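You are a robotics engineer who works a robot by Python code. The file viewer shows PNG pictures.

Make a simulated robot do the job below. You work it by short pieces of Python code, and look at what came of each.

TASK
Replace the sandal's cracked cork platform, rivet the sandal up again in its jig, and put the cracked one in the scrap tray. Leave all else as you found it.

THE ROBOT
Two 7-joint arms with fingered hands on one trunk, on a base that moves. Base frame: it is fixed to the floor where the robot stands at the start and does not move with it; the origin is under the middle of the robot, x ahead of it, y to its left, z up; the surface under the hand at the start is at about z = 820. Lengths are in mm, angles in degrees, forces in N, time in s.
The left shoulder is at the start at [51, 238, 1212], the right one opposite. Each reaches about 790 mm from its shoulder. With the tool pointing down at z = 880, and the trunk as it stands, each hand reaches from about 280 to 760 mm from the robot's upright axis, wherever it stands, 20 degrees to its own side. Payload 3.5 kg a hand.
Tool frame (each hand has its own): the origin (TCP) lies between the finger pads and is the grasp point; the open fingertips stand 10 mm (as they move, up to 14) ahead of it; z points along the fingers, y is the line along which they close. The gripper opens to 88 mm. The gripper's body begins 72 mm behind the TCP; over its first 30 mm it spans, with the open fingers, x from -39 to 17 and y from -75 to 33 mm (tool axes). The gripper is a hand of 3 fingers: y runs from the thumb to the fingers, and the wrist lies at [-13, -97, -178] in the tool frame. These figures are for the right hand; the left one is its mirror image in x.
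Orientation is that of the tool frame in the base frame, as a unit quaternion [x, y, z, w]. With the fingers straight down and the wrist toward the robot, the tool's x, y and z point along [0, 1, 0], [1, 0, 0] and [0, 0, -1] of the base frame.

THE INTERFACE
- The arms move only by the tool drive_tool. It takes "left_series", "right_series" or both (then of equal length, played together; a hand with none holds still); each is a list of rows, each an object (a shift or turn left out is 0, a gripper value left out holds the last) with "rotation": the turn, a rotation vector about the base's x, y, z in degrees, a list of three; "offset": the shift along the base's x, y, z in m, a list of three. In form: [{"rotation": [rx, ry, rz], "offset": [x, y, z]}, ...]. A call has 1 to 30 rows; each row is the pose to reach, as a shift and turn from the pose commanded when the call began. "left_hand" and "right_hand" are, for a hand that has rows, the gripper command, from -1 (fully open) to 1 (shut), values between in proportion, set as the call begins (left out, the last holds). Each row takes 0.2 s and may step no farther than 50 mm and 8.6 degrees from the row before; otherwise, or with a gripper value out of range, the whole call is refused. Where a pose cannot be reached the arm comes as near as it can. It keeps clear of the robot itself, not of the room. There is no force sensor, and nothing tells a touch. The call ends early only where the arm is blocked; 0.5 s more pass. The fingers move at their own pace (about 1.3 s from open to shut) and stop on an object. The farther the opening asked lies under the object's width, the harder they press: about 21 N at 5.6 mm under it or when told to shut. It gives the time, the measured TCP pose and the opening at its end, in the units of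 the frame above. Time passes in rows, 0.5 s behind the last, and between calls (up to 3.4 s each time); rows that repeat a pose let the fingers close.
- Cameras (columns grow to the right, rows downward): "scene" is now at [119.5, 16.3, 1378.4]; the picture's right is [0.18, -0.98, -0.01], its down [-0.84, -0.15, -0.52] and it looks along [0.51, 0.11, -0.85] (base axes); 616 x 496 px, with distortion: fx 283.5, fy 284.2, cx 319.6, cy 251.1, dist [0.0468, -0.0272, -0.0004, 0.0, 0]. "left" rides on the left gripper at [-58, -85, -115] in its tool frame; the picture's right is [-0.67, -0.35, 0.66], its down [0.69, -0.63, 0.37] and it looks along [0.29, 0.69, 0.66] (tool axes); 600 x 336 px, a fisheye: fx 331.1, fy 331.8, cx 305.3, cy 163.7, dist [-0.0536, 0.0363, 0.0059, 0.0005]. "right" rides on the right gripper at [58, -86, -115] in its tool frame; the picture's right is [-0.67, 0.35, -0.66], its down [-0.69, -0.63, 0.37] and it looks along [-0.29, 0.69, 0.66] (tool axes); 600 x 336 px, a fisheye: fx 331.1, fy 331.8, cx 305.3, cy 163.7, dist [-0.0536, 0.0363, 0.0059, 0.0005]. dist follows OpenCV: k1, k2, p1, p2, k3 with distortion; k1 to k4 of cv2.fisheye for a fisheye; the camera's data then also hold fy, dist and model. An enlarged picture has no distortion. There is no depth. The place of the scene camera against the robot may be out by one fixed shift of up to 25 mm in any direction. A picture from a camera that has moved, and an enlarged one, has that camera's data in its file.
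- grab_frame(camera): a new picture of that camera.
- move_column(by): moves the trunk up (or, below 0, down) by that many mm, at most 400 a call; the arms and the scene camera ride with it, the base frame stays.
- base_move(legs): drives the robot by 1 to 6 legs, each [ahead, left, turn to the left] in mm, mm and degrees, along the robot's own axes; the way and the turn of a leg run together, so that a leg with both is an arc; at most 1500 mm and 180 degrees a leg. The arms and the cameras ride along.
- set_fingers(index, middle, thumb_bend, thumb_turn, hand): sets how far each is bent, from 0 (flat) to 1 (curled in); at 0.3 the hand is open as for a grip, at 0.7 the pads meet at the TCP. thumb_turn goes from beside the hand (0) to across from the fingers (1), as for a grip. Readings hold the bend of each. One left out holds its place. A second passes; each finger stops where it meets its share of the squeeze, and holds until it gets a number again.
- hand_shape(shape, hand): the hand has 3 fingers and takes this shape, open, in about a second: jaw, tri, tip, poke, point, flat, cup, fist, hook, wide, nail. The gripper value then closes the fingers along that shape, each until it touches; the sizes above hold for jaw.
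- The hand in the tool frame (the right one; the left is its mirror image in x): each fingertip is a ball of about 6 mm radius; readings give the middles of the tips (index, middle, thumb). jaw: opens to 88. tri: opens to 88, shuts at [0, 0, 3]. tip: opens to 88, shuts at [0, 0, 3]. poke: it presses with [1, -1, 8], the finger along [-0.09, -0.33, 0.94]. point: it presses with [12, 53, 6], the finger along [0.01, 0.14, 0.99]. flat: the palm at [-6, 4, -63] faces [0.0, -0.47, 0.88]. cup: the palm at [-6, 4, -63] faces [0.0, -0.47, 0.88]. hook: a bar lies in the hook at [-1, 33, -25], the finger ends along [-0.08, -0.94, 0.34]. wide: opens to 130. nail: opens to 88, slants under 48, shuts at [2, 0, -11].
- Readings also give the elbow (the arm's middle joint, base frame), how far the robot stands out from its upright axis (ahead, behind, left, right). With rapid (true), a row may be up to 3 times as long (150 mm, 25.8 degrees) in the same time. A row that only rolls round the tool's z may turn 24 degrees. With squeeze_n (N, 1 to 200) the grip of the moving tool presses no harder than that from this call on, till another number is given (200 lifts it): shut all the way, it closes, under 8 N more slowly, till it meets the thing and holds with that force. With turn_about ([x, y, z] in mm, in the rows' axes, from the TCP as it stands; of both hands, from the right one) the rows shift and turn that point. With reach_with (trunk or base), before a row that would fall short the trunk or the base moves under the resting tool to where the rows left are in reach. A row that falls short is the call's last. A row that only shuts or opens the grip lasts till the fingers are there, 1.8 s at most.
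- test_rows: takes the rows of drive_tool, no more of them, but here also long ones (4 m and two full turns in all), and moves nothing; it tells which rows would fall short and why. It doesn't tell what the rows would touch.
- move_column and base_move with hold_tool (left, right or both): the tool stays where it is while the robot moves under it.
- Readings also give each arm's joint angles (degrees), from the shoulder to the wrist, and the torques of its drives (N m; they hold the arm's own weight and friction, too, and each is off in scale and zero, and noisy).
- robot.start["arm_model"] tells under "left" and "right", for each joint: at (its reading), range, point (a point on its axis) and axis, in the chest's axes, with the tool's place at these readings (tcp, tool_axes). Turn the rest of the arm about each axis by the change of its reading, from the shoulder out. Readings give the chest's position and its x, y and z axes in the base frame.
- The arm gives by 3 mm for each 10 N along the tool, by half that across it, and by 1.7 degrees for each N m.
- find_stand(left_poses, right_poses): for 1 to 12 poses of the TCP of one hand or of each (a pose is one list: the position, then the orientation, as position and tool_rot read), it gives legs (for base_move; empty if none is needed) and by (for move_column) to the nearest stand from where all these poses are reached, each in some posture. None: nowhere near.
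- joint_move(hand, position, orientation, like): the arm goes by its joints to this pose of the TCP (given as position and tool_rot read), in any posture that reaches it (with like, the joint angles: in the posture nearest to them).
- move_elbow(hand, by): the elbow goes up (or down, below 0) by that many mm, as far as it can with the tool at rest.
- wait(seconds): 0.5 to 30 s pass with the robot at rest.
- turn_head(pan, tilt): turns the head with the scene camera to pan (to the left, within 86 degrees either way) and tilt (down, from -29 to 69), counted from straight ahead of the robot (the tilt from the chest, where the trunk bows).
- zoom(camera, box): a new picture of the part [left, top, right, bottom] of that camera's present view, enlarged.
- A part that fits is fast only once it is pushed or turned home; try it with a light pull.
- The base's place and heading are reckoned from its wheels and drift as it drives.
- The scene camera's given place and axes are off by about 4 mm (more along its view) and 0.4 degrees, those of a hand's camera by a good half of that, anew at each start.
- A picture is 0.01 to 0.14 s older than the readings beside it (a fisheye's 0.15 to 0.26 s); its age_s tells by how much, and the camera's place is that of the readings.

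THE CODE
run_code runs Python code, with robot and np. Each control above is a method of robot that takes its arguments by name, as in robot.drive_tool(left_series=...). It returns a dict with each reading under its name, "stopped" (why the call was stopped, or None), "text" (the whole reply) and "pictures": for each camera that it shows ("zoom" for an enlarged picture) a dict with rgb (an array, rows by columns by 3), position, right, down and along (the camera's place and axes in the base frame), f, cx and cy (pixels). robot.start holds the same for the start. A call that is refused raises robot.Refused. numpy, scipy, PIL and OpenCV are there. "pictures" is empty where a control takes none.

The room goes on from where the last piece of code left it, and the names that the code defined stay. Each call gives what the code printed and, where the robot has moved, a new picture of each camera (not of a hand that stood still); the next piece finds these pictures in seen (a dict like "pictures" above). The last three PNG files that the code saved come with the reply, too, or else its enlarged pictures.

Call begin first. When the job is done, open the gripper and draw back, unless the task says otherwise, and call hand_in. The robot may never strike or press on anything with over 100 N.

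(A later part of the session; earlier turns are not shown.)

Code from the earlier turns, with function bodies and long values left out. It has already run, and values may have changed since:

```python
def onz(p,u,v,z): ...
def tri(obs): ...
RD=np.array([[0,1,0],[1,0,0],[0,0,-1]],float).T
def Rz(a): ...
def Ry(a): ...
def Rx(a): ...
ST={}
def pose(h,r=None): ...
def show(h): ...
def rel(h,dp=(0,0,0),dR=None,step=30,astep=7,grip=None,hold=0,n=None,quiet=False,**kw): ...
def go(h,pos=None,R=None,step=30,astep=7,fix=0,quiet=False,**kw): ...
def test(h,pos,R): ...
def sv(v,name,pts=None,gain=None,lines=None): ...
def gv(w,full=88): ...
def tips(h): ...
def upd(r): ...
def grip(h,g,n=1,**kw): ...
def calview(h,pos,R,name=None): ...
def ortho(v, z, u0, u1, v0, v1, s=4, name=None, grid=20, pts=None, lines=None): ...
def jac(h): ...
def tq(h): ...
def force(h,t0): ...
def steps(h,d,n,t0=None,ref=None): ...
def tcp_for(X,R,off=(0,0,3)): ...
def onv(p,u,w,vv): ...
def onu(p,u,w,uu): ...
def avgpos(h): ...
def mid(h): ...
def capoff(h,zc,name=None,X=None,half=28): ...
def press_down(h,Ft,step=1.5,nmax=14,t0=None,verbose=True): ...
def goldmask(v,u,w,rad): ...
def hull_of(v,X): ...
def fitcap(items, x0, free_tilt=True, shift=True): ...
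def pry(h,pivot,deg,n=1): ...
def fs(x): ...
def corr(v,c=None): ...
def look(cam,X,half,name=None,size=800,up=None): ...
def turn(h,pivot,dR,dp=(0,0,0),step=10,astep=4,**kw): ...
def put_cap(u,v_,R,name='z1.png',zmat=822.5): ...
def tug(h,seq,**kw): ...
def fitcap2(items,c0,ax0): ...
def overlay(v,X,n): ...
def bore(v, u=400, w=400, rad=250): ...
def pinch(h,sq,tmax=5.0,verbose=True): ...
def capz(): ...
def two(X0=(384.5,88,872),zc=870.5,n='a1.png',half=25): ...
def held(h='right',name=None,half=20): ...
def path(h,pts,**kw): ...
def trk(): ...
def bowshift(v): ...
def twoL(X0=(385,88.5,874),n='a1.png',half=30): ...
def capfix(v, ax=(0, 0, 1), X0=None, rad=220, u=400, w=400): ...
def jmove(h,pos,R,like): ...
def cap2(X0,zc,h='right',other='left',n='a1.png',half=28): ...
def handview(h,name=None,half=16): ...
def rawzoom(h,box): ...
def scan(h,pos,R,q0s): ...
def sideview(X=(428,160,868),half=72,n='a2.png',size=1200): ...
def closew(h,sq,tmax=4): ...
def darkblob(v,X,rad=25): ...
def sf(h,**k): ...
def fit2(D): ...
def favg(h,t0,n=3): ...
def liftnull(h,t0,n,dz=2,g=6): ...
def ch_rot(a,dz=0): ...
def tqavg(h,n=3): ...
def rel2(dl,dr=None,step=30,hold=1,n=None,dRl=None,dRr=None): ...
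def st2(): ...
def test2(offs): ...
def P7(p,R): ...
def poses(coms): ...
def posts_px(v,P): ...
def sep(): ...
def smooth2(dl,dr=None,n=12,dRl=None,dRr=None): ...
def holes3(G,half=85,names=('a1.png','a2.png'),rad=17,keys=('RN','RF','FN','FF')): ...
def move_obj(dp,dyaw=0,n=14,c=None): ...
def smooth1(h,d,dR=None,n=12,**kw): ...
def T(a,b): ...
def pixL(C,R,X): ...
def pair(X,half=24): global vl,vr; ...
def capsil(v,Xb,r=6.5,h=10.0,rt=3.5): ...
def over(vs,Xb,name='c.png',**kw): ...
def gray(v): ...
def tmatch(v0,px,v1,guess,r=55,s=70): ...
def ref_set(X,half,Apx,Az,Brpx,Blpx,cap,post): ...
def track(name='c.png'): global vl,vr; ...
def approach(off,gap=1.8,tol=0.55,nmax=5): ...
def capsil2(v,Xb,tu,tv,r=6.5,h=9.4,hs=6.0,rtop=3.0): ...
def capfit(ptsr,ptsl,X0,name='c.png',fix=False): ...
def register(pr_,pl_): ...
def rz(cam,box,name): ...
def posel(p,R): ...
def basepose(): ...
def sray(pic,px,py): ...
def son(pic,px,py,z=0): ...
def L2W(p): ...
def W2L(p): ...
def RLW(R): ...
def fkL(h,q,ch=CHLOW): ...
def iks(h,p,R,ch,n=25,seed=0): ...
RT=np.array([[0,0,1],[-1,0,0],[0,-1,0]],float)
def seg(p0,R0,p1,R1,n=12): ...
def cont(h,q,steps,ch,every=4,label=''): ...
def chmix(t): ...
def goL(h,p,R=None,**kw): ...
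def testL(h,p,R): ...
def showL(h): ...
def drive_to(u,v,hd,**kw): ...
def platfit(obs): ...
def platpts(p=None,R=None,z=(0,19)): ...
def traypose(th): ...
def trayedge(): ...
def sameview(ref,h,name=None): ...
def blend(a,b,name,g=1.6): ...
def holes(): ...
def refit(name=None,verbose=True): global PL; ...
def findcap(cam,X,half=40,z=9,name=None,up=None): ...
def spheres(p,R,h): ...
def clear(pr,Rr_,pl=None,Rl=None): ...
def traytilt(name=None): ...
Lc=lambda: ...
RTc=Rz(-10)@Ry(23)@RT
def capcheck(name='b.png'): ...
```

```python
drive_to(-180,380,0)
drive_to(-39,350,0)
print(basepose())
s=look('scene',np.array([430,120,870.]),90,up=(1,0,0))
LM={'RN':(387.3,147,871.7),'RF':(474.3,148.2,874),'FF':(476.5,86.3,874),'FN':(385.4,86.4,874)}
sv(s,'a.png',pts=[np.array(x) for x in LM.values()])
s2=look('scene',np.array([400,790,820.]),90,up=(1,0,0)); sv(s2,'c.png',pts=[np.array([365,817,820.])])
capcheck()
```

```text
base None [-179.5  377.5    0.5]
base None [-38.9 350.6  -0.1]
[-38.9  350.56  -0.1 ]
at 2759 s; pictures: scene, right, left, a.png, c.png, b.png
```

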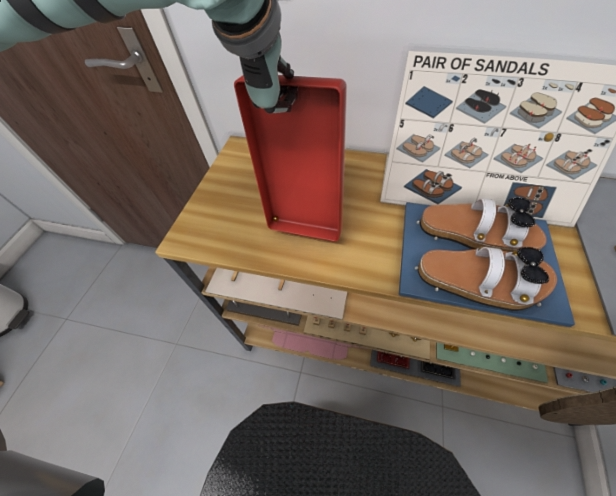

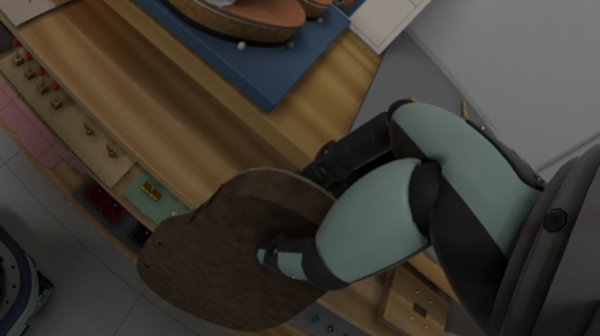

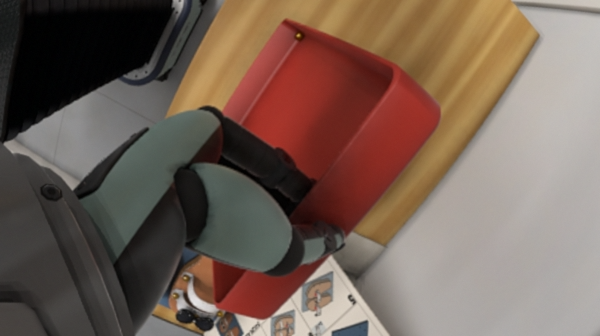

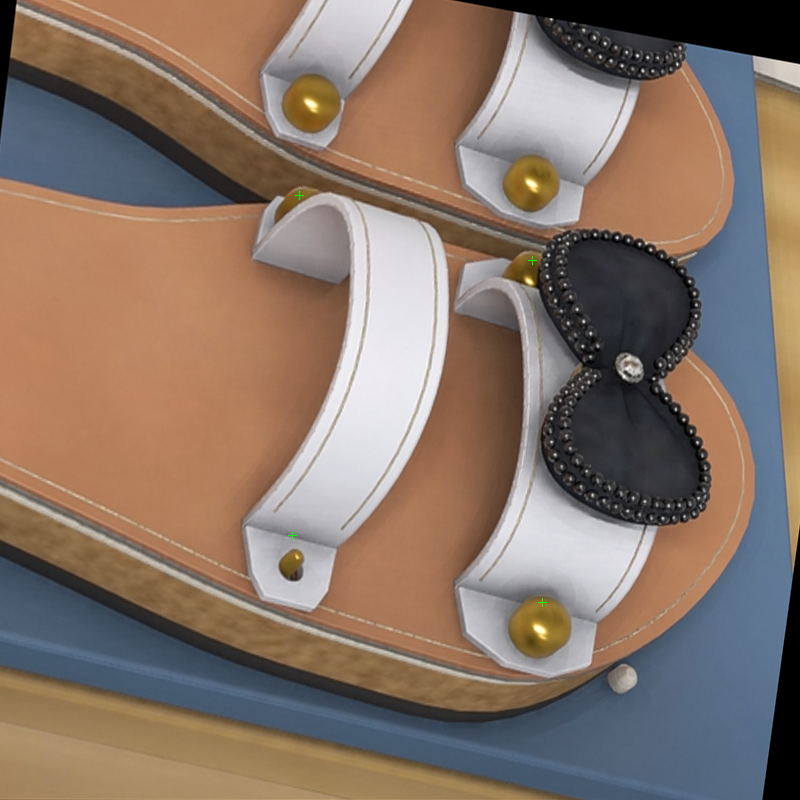

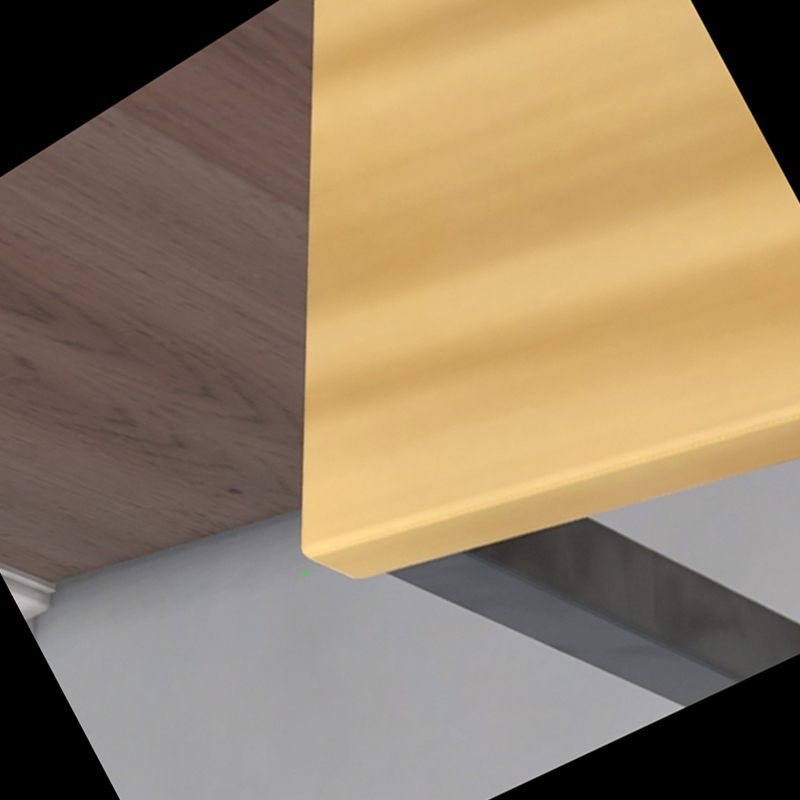

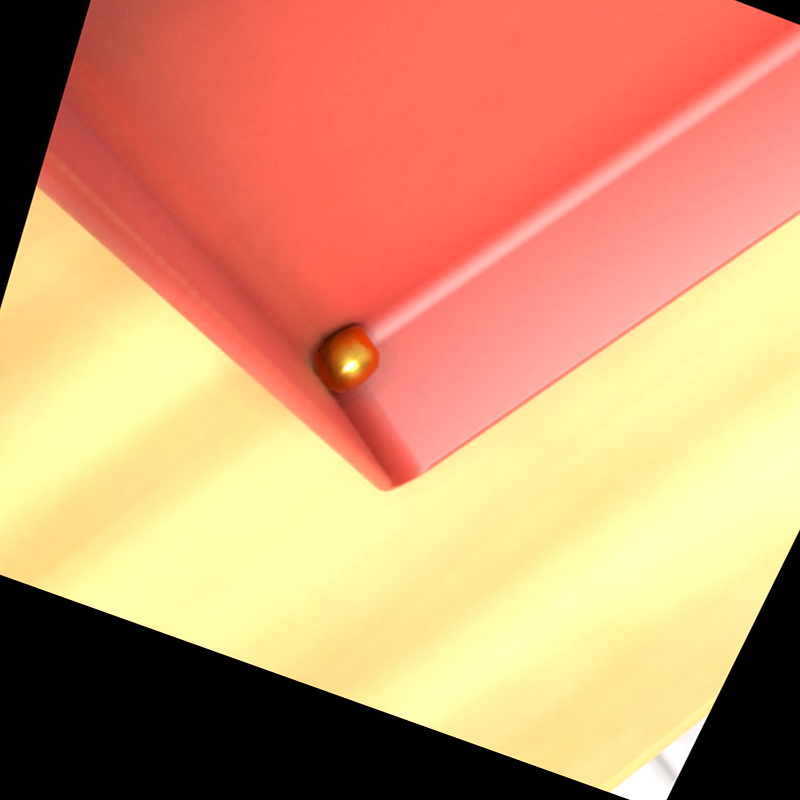

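```python
for yaw,vv in ((25,530),(60,545),(91,552)):
    go('left',np.array([516,vv,1128.]),Rz(yaw)@Ry(23)@RT,step=5,astep=2)
showL('left')
upd(robot.wait(seconds=2))
p,R=pose('left')
vl=look('left',p+[0,-45,-280],110); sv(vl,'b.png')
s=look('scene',p+[0,-45,-280],110,'a.png',up=(1,0,0))
```

```text
left pos [ 515.3  529.7 1128.6] rot [  87.1   19.7 -132.1] w 0.0 elbow [ 274.  721. 1296.] q [107.2, 56.6, -81.2, 103.4, 113.9, -109.1, -50.7] chestz 1174.9 stopped None
left pos [ 516.5  543.9 1128.1] rot [  69.1   39.3 -103.8] w 0.0 elbow [ 287.  660. 1320.] q [116.2, 45.6, -95.1, 85.0, 129.4, -117.9, -21.2] chestz 1175.3 stopped None
left pos [ 515.9  553.6 1127.8] rot [ 51.4  52.4 -77.9] w 0.5 elbow [ 298.  603. 1320.] q [118.9, 34.6, -107.0, 60.7, 149.5, -126.7, -2.7] chestz 1175.3 stopped None
left L pos [ 554.5  204.  1127.8] z [-0.02  0.92 -0.39] y [ 0.01 -0.39 -0.92] w 0.5 q [ 119.   35. -107.   61.  150. -127.   -3.] elb [ 336.  253. 1320.] chest 1175
at 2773 s; pictures: scene, left, b.png, a.png
```

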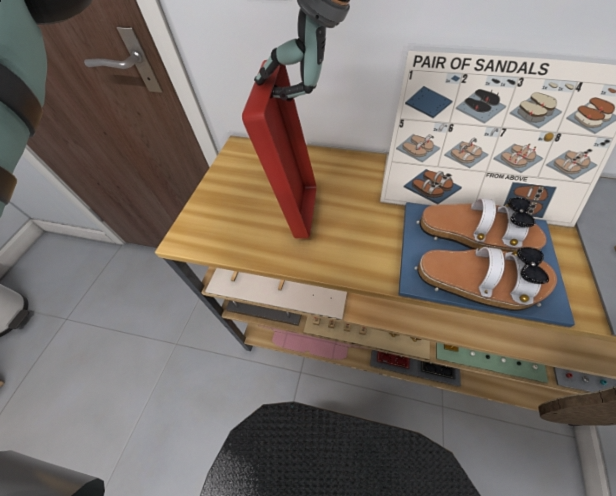

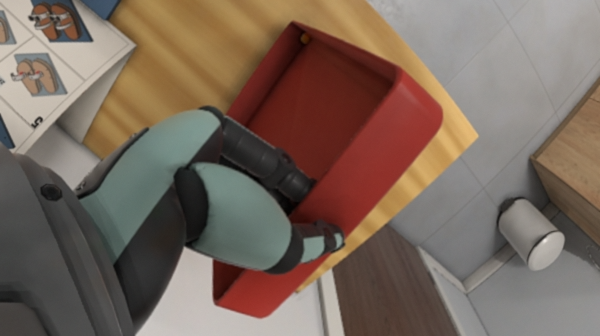

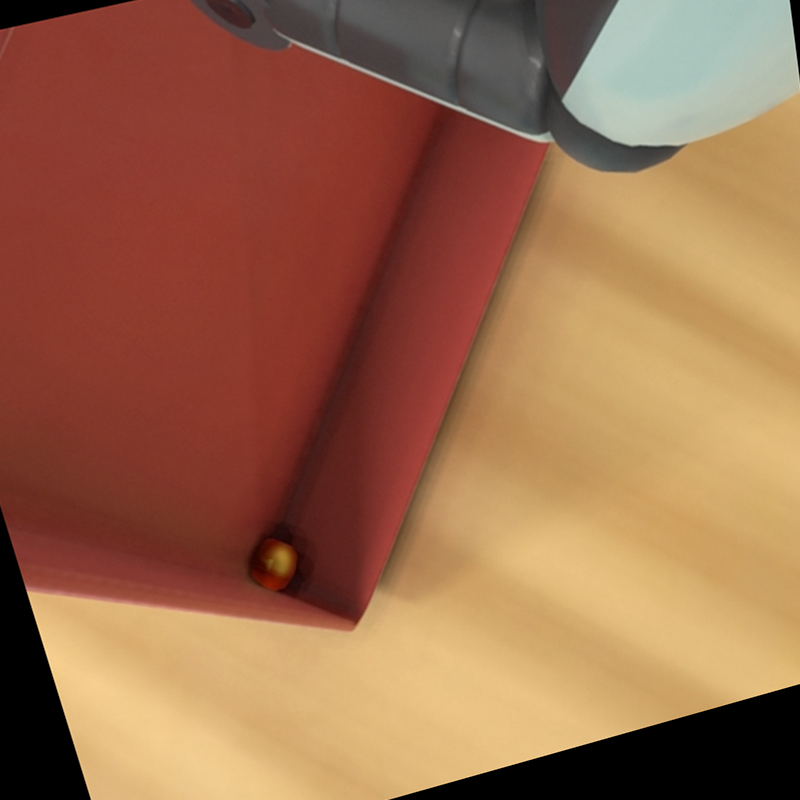

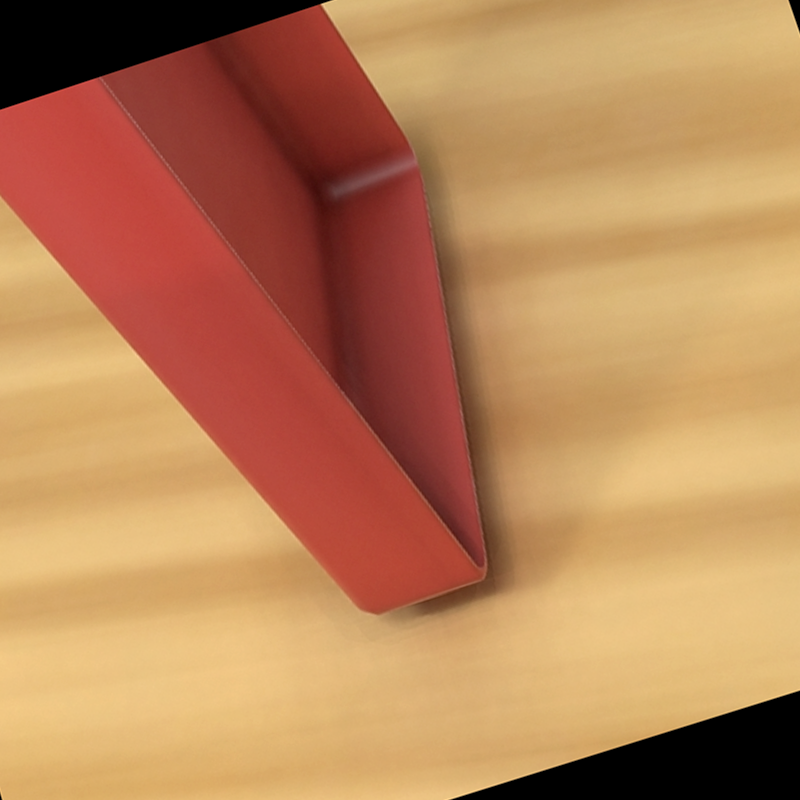

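```python
k=tri([(s,485,570),(vl,356,626)]); print('near rim corner',k)
z=k[0][2]
a=onz(s,484,540,z); b=onz(s,419,172,z); print(a,b,np.degrees(np.arctan2(b[1]-a[1],b[0]-a[0])))
smooth1('left',(0,0,-12),n=8)
t0=tq('left')
for i in range(10):
    rel('left',(0,0,-2),step=2,quiet=True,hold=1)
    F=force('left',t0); print(pose('left')[0].round(1),np.round(F,1))
    if F[2]>1.5: break
p,R=pose('left')
s=look('scene',p+[0,-45,-280],110,'a.png',up=(1,0,0))
```

```text
near rim corner (array([456.58, 487.96, 844.77]), array([1.85, 1.85]))
[466.55 486.22 844.77] [604.81 503.27 844.77] 7.030443286681059
left pos [ 515.6  553.2 1116. ] rot [ 51.4  52.4 -77.8] w 0.2 elbow [ 303.  605. 1312.] q [117.8, 34.5, -106.8, 61.5, 147.9, -125.3, -2.6] chestz 1175.2 stopped None
[ 515.7  553.  1114.5] [-0.5 -0.3  0.6]
[ 515.5  553.  1111.4] [-0.8 -0.3  0.6]
[ 515.5  552.  1110.3] [-1.2  0.2  1.1]
[ 516.4  552.5 1108.3] [-1.2  0.5  6.3]
at 2778 s; pictures: scene, left, a.png
```

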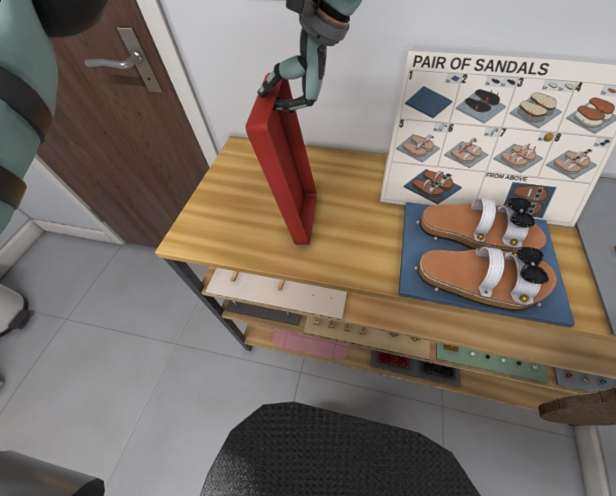

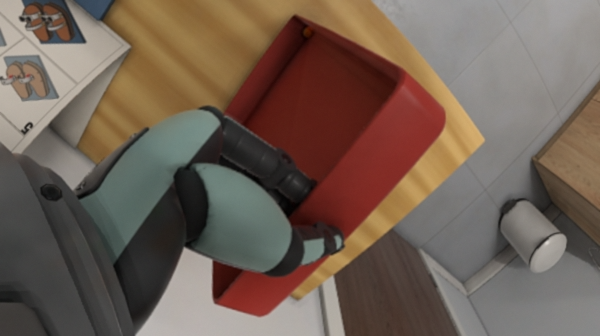

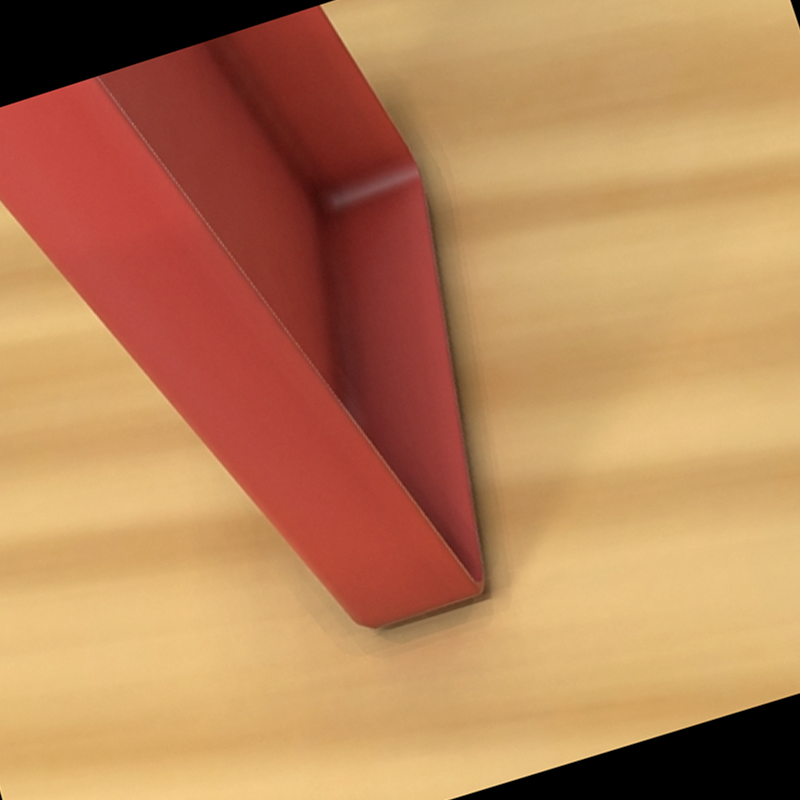

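```python
nb=onz(s,372,628,820); print(nb)
e=np.array([-np.sin(np.radians(6.5)),np.cos(np.radians(6.5)),0]); eu=np.array([e[1],-e[0],0])
E0=nb+eu*79.5; p,R=pose('left'); print(E0,(p-E0)@e,(p-E0)@eu)
psi0=np.degrees(np.arctan2((p-E0)@e,p[2]-820)); Rad0=np.hypot((p-E0)@e,p[2]-820); lat0=(p-E0)@eu
print(psi0,Rad0)
def lay(psi,slide=0):
    k=(psi-psi0)/(86.5-psi0); Rad=Rad0+1+(286-Rad0-1)*k
    P=E0+e*(Rad*np.sin(np.radians(psi))-slide)+eu*lat0*(1-k)+[0,0,Rad*np.cos(np.radians(psi))]
    return P, Rz(91+5*k)@Ry(23+67*k)@RT
for psi in (15,30,45,55): test('left',*lay(psi))
for psi in (14,24,34,44,54):
    go('left',*lay(psi),step=7,astep=2)
p,R=pose('left')
vl=look('left',E0+[0,0,10],110); sv(vl,'b.png')
```

```text
[448.77 516.98 820.  ]
[527.76 525.98 820.  ] 27.613495866829247 -8.124555243788745
5.473011071374518 289.5198527804051
every row is in reach
left fingertips at the last pose, as now bent (base frame): [[707.0, 423.0, 1095.0], [721.0, 417.0, 1095.0], [714.0, 425.0, 1104.0]]
every row is in reach
left fingertips at the last pose, as now bent (base frame): [[726.0, 489.0, 1065.0], [740.0, 484.0, 1066.0], [734.0, 493.0, 1073.0]]
every row is in reach
left fingertips at the last pose, as now bent (base frame): [[742.0, 545.0, 1019.0], [756.0, 540.0, 1020.0], [750.0, 550.0, 1025.0]]
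every row is in reach
left fingertips at the last pose, as now bent (base frame): [[751.0, 575.0, 980.0], [765.0, 570.0, 981.0], [759.0, 581.0, 986.0]]
left pos [ 511.6  595.5 1100.6] rot [ 45.9  47.2 -79.3] w 0.7 elbow [ 291.  659. 1306.] q [114.8, 44.9, -103.1, 69.3, 143.2, -119.0, -6.3] chestz 1175.1 stopped None
left pos [ 508.5  641.5 1084.9] rot [ 39.8  41.1 -81.3] w 0.8 elbow [ 278.  716. 1297.] q [110.2, 55.2, -98.5, 74.0, 139.5, -112.8, -13.4] chestz 1175.1 stopped None
left pos [ 503.2  686.2 1060.8] rot [ 32.4  34.5 -82.6] w 0.8 elbow [ 256.  758. 1277.] q [103.7, 63.6, -93.7, 75.1, 138.3, -106.6, -22.6] chestz 1175.1 stopped None
left pos [ 501.5  723.7 1026.2] rot [ 26.6  28.2 -83.5] w 1.2 elbow [ 240.  786. 1254.] q [96.0, 69.1, -89.4, 73.7, 137.6, -99.6, -33.1] chestz 1175.6 stopped None
left pos [497.6 759.3 987.5] rot [ 19.9  21.5 -84.7] w 1.2 elbow [ 223.  804. 1232.] q [87.9, 71.8, -86.6, 68.3, 141.5, -93.4, -46.7] chestz 1177.4 stopped None
at 2789 s; pictures: scene, left, b.png
```

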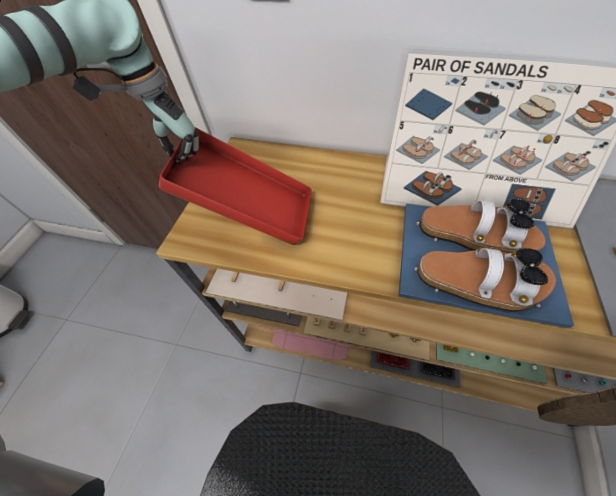

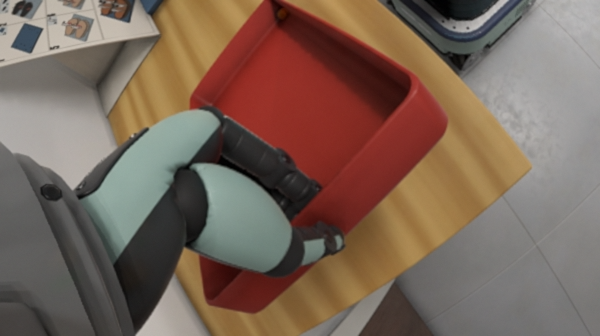

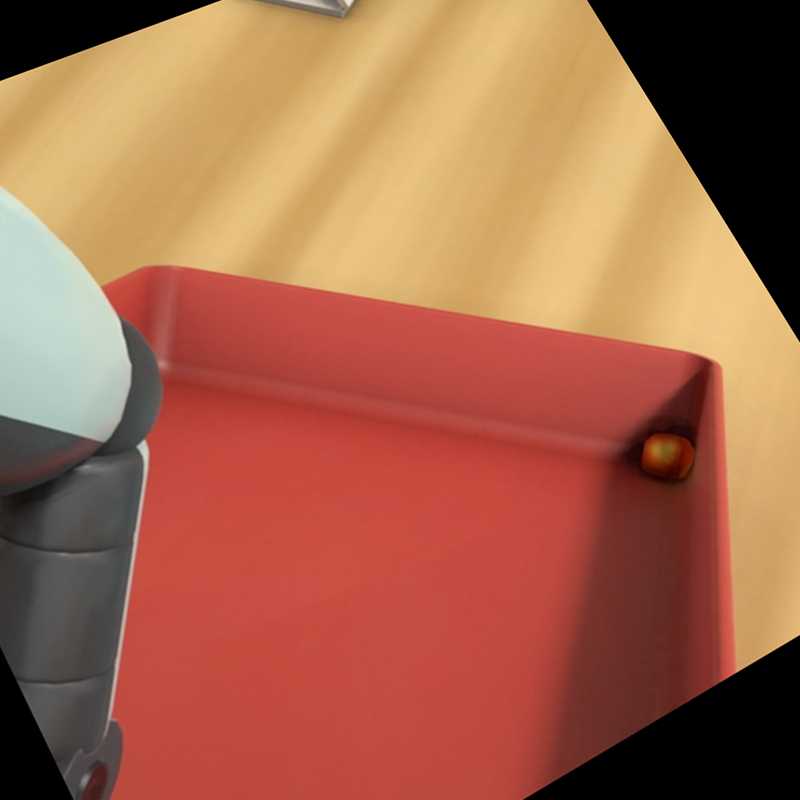

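```python
for psi,sl in ((62,22),(70,60),(77,100),(83,132)):
    go('left',*lay(psi,sl),step=5,astep=2)
s=look('scene',np.array([523,531,850.]),220,up=(1,0,0))
TC=[np.array([462,383,855.]),np.array([614.5,400,855.]),np.array([584,677.5,855.]),np.array([432,662,855.])]
sv(s,'a.png',pts=TC)
```

```text
left pos [499.6 755.6 955.8] rot [ 15.3  16.5 -84.5] w 1.2 elbow [ 227.  809. 1207.] q [82.0, 70.9, -83.7, 65.4, 144.2, -88.9, -52.6] chestz 1177.4 stopped None
left pos [502.6 733.3 917.7] rot [ 10.1  10.9 -84.1] w 1.2 elbow [ 229.  806. 1186.] q [75.9, 68.3, -80.3, 63.4, 146.7, -83.4, -57.8] chestz 1177.4 stopped None
left pos [506.7 703.3 884.5] rot [  5.7   6.6 -84.6] w 0.0 elbow [ 235.  799. 1157.] q [71.3, 63.9, -77.5, 60.1, 148.7, -80.3, -61.9] chestz 1177.4 stopped None
left pos [510.3 677.8 856.1] rot [  1.8   2.2 -84.3] w 0.0 elbow [ 237.  788. 1123.] q [65.0, 59.8, -69.6, 57.9, 147.4, -79.1, -63.9] chestz 1174.4 stopped None
at 2798 s; pictures: scene, left, a.png
```

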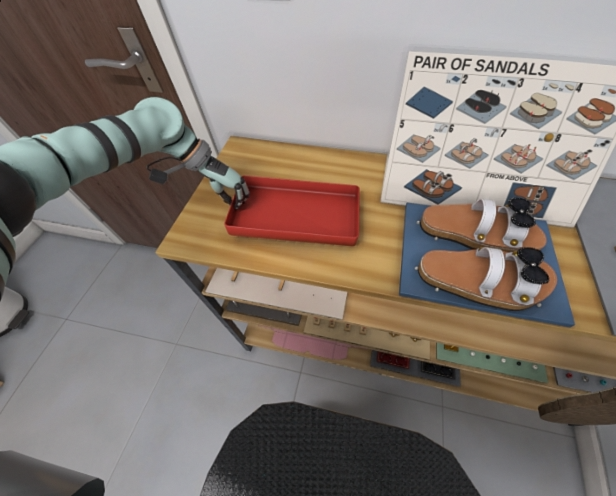

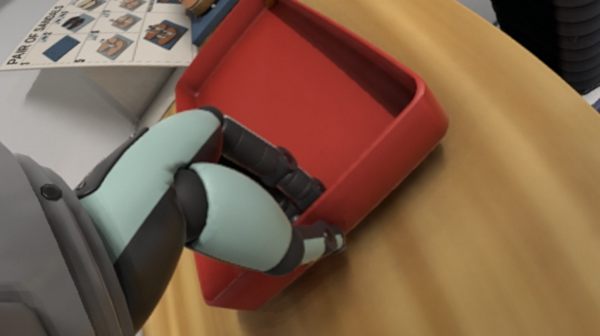

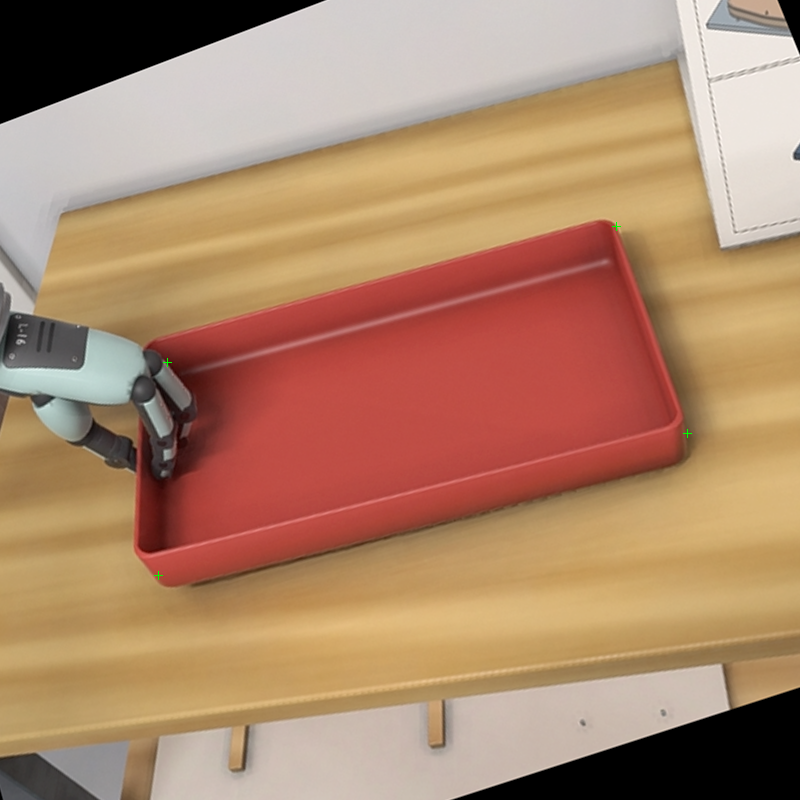

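```python
go('left',np.array([505,673,838.]),Rz(96)@Ry(90)@RT,step=3,astep=1)
grip('left',gv(22),n=3,squeeze_n=12)
rel('left',(0,0,70),step=10)
s=look('scene',np.array([523,531,850.]),220,up=(1,0,0)); sv(s,'a.png',pts=TC)
vl=look('left',np.array([470,400,825.]),40); sv(vl,'b.png',gain=1.5)
```

```text
left pos [504.8 674.1 838.3] rot [  0.2   0.  -83.9] w 0.0 elbow [ 232.  791. 1105.] q [60.5, 58.4, -64.6, 57.5, 146.0, -78.2, -65.6] chestz 1174.6 stopped None
grip 0.5 w 21.8 [0.6, 0.61, 0.61, 1.0] [[-5.0, 17.4, 3.2], [10.1, 15.8, 3.1], [0.0, -18.1, 3.5]] [504.7 674.  838.2]
left pos [504.2 673.3 908. ] rot [  0.3   0.1 -83.9] w 21.8 elbow [ 222.  805. 1142.] q [64.8, 64.8, -63.1, 65.4, 147.5, -82.6, -56.9] chestz 1174.6 stopped None
at 2805 s; pictures: scene, left, a.png, b.png
```

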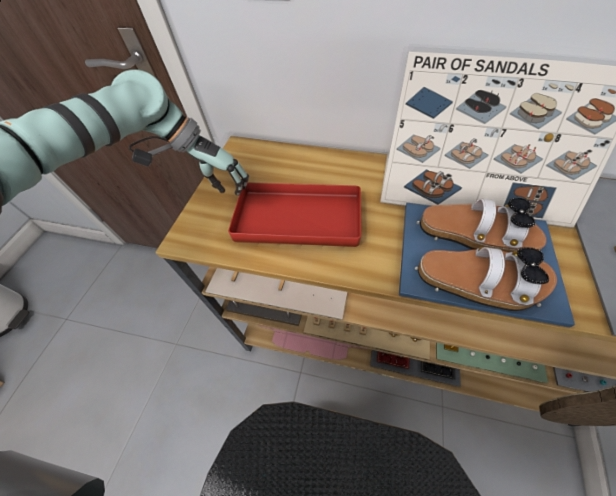

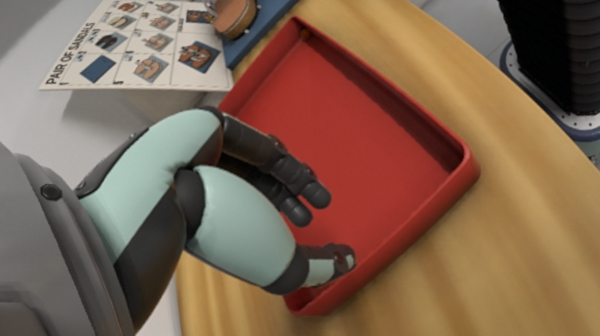

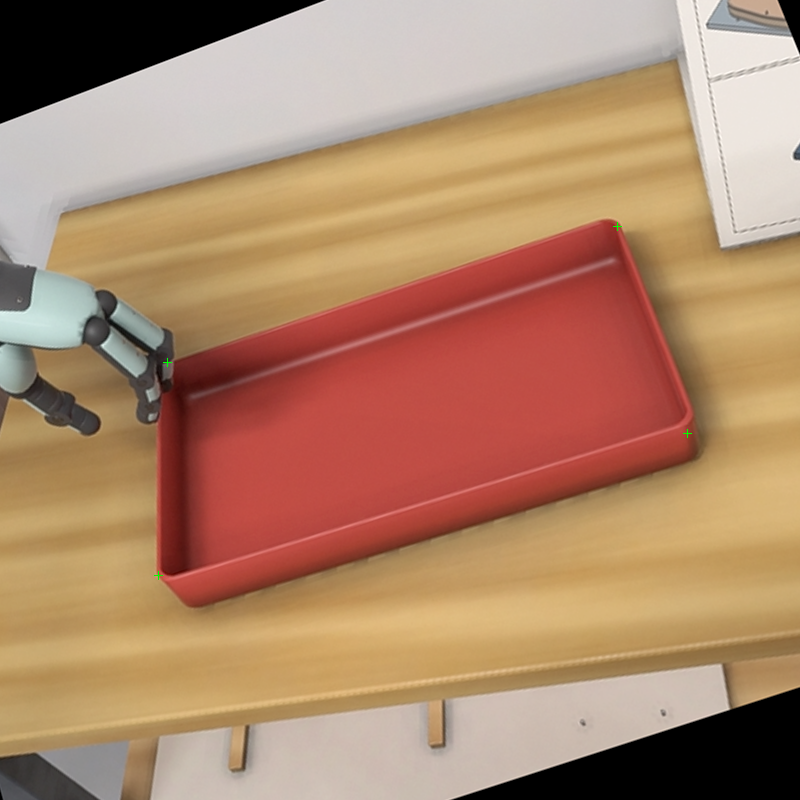

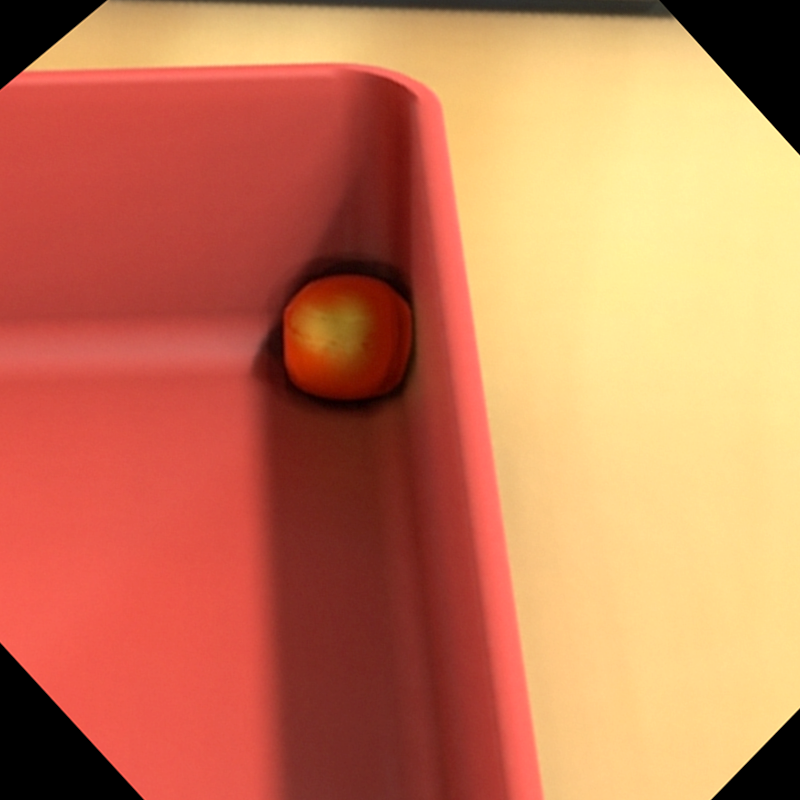

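```python
r1=onz(s,686,402,855); r2=onz(s,626,240,855); n1=onz(s,660,432,855); n2=onz(s,200,568,855); l1=onz(s,160,560,855); l2=onz(s,159,430,855)
print(r1,r2,n1,n2,l1,l2)
Rg=Rz(-83.5)@RD
go('left',np.array([502,384,900.]),Rg,step=20)
vl=look('left',np.array([495,388,840.]),60); sv(vl,'b.png',gain=1.3,pts=[r1,r2,n1])
s=look('scene',np.array([500,400,860.]),90,up=(1,0,0)); sv(s,'a.png',pts=list(tips('left')))
```

```text
[480.84 380.5  855.  ] [602.06 396.06 855.  ] [465.49 395.4  855.  ] [432.08 638.02 855.  ] [441.37 662.25 855.  ] [531.55 675.57 855.  ]
left pos [500.8 385.8 899.9] rot [  0.2   0.1 -83.9] w 21.9 elbow [ 304.  687. 1130.] q [77.6, 39.4, -73.4, 75.4, 121.8, -59.8, -26.6] chestz 1175.6 stopped None
at 2810 s; pictures: scene, left, b.png, a.png
```

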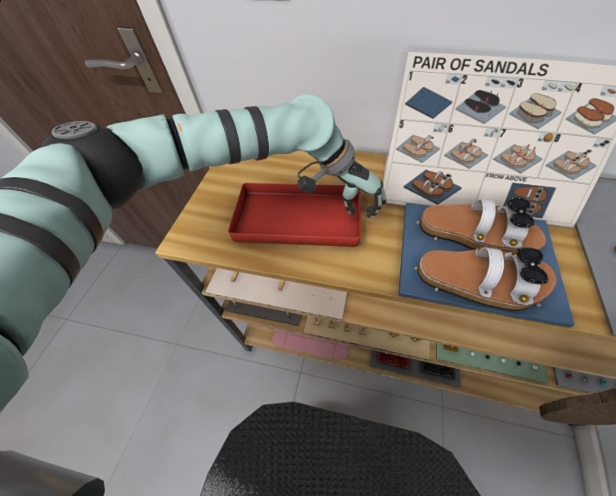

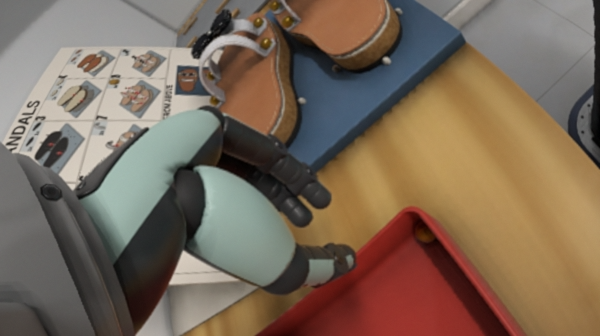

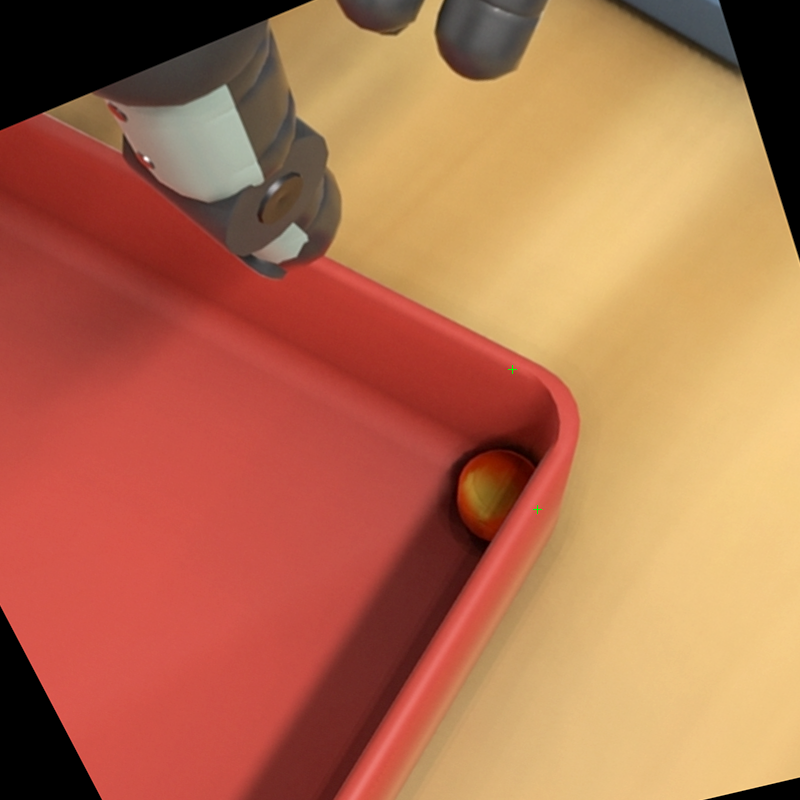

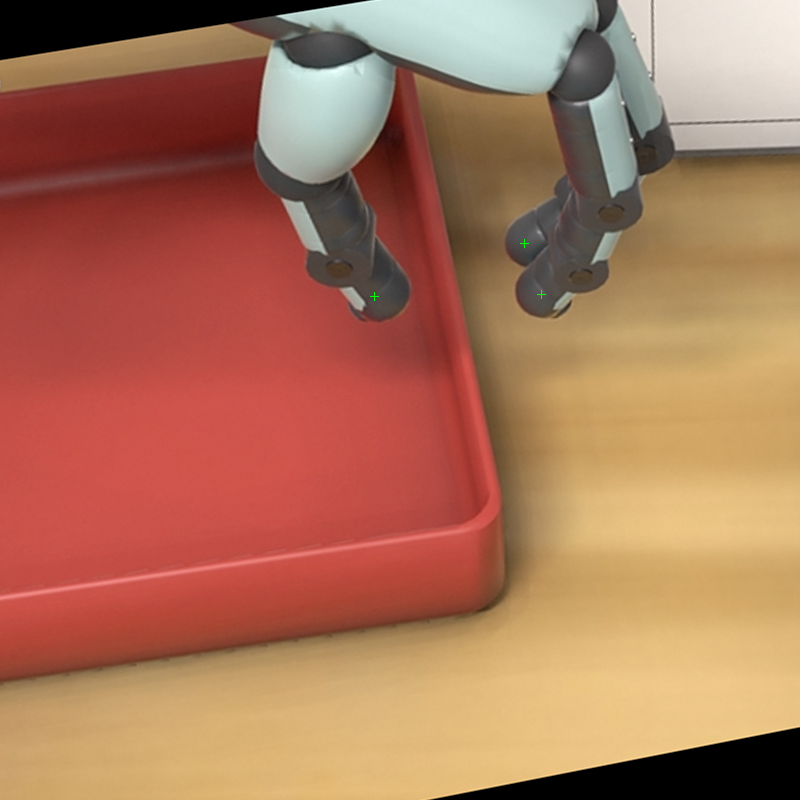

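```python
a=onz(vl,360,278,855); b=onz(vl,520,360,855); c=onz(vl,520,535,855); print(a,b,c)
uu=508; vv=a[1]+(uu-a[0])*np.tan(np.radians(6.5))
go('left',np.array([uu,vv,870.]),Rg,step=10)
go('left',np.array([uu,vv,840.5]),Rg,step=6)
closew('left',12)
show('left')
vl=look('left',np.array([495,388,835.]),60); sv(vl,'b.png',gain=1.3)
```

```text
[506.9  382.42 855.  ] [480.82 378.71 855.  ] [464.99 399.69 855.  ]
left pos [510.3 380.7 870. ] rot [  0.1  -0.1 -83.4] w 21.9 elbow [ 303.  673. 1106.] q [74.9, 35.4, -72.7, 69.2, 121.2, -59.0, -30.9] chestz 1175.6 stopped None
left pos [507.4 382.3 842.2] rot [  0.1  -0.1 -83.4] w 21.9 elbow [ 297.  666. 1092.] q [72.0, 33.4, -72.4, 66.6, 119.5, -57.4, -34.0] chestz 1175.6 stopped None
close [1.3, 1.6] [[-4.7, 3.7, 3.6], [9.4, 4.8, 3.1], [0.3, -5.9, 2.0]]
left pos [507.5 382.4 842.1] rot [  0.2  -0.1 -83.4] w 1.6 elbow [ 297.  667. 1088.] q [72.0, 33.4, -72.5, 66.6, 119.5, -57.4, -34.0] chestz 1175.6 stopped None
at 2814 s; pictures: scene, left, b.png
```

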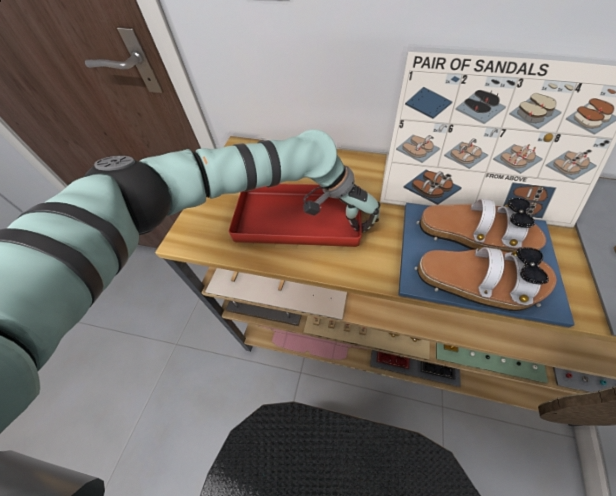

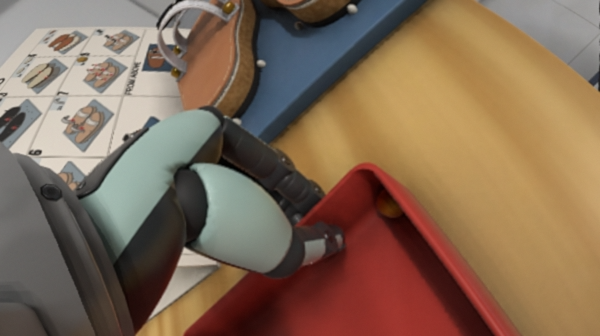

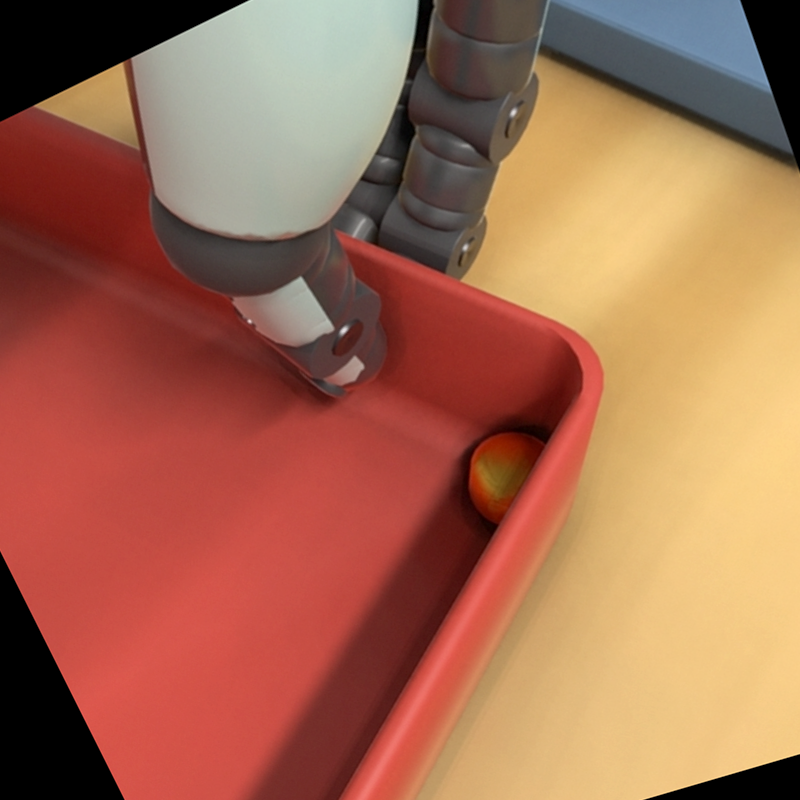

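```python
from scipy.spatial.transform import Rotation as Rot
def RWB(h='left'):
    return Rot.from_quat(ST[h+'_tool_rot']).as_matrix()@pose(h)[1].T
print(RWB().round(3))
def series(h,poses,**kw):
    p0,R0=poses[0]; M=RWB(h); rows=[]
    for p,R in poses[1:]:
        rows.append({'offset':(M@(p-p0)/1000).tolist(),'rotation':(M@np.degrees(Rot.from_matrix(R@R0.T).as_rotvec())).tolist()})
    return upd(robot.drive_tool(**{h+'_series':rows},**kw))
G0,GR0=[x.copy() for x in pose('left')]
K=np.array([586,680,820.]); dd=e*np.cos(np.radians(28))+eu*np.sin(np.radians(28)); nn=np.cross([0,0,1.],dd)
def tip(th):
    Q=Rot.from_rotvec(np.radians(th)*nn).as_matrix()
    return K+Q@(G0-K), Q@GR0
for th in (20,30,40): test('left',*tip(th))
series('left',[tip(t) for t in (0,0.5,1.5,3,4.5,6,7.5,8)])
show('left')
TH=8
def cornerview(name=None):
    p,R=pose('left'); X=p+R@(GR0.T@(np.array([490,420,826.])-G0))
    v=look('left',X,70,up=R@GR0.T@np.array([0,0,1.]))
    if name: sv(v,name,gain=1.3)
    return v
c0=cornerview('b.png')
```

```text
[[ 0.93  0.36  0.  ]
 [-0.36  0.93  0.  ]
 [ 0.    0.    1.  ]]
every row is in reach
left fingertips at the last pose, as now bent (base frame): [[642.0, 235.0, 943.0], [654.0, 231.0, 941.0], [648.0, 244.0, 940.0]]
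every row is in reach
left fingertips at the last pose, as now bent (base frame): [[659.0, 254.0, 991.0], [671.0, 249.0, 988.0], [665.0, 262.0, 986.0]]
every row is in reach
left fingertips at the last pose, as now bent (base frame): [[682.0, 279.0, 1033.0], [694.0, 274.0, 1030.0], [687.0, 286.0, 1027.0]]
left pos [509.3 388.8 883.5] rot [ -8.7  -3.2 -83.2] w 1.9 elbow [ 296.  683. 1101.] q [71.9, 37.1, -67.7, 67.7, 130.5, -61.4, -37.5] chestz 1175.8 stopped None
at 2817 s; pictures: scene, left, b.png
```

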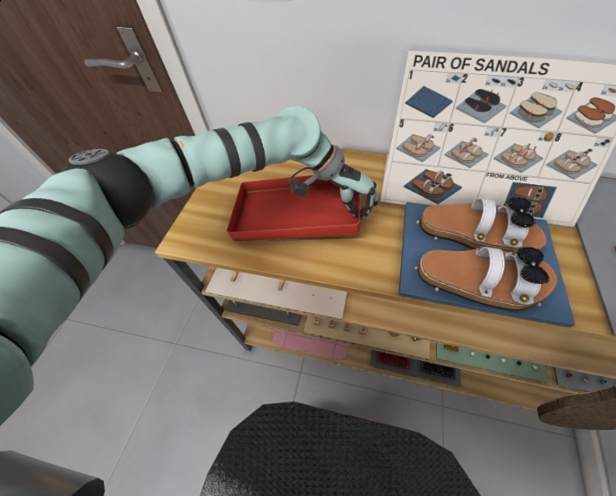

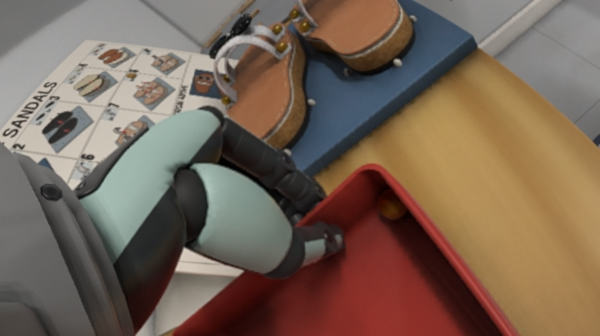

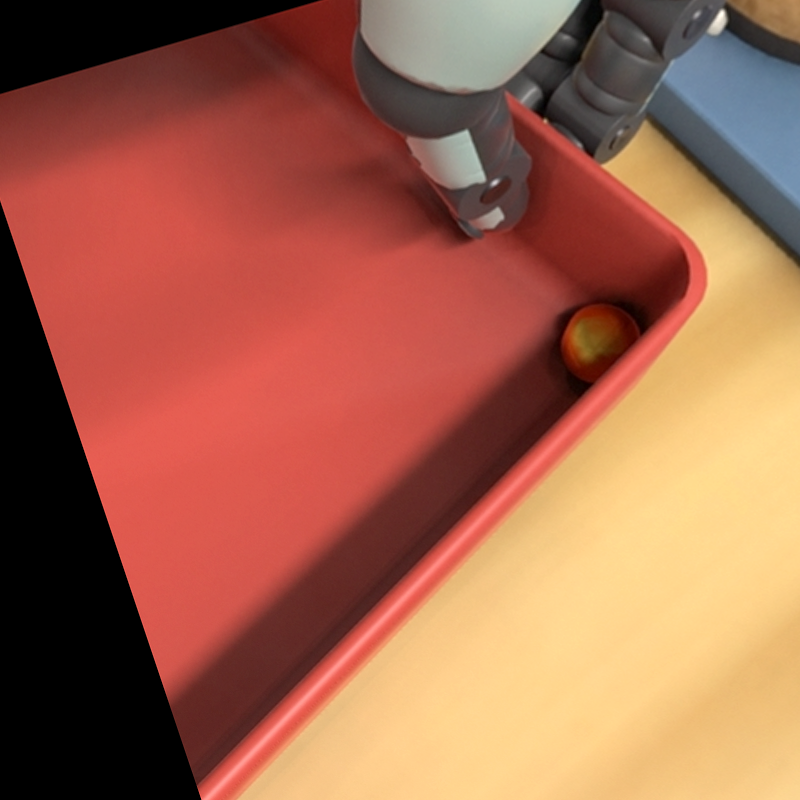

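```python
def capoff(v):
    q,s1=tmatch(c0,(598,343),v,(598,343),r=32,s=90)
    k,s2=tmatch(c0,(680,265),v,(680,265),r=45,s=70)
    return np.array(q)-np.array(k)-np.array([598-680,343-265]), s1, s2
def pulse(peak,hold=2):
    global TH
    base=peak-7
    seq=[TH]+list(np.linspace(TH,peak,6)[1:])+[peak]*hold+[peak-2,peak-4.5,base,base]
    series('left',[tip(t) for t in seq]); TH=base
for peak in range(14,31,2):
    pulse(peak); v=cornerview('b.png'); o=capoff(v); print(peak,o,ST['stopped'],pose('left')[0].round())
    if np.hypot(*o[0])>18 or o[1]<0.7 or ST['stopped']: break
```

```text
14 (array([1, 4]), 0.9752584099769592, 0.9982202053070068) None [510. 388. 877.]
16 (array([-7,  5]), 0.9919595122337341, 0.9944018721580505) None [511. 389. 886.]
18 (array([0, 1]), 0.9820270538330078, 0.8528808355331421) None [510. 392. 897.]
20 (array([-7,  9]), 0.9484822750091553, 0.788506031036377) None [513. 395. 908.]
22 (array([-37,  50]), 0.7296890020370483, 0.7866503000259399) None [513. 397. 918.]
at 2833 s; pictures: scene, left, b.png
```

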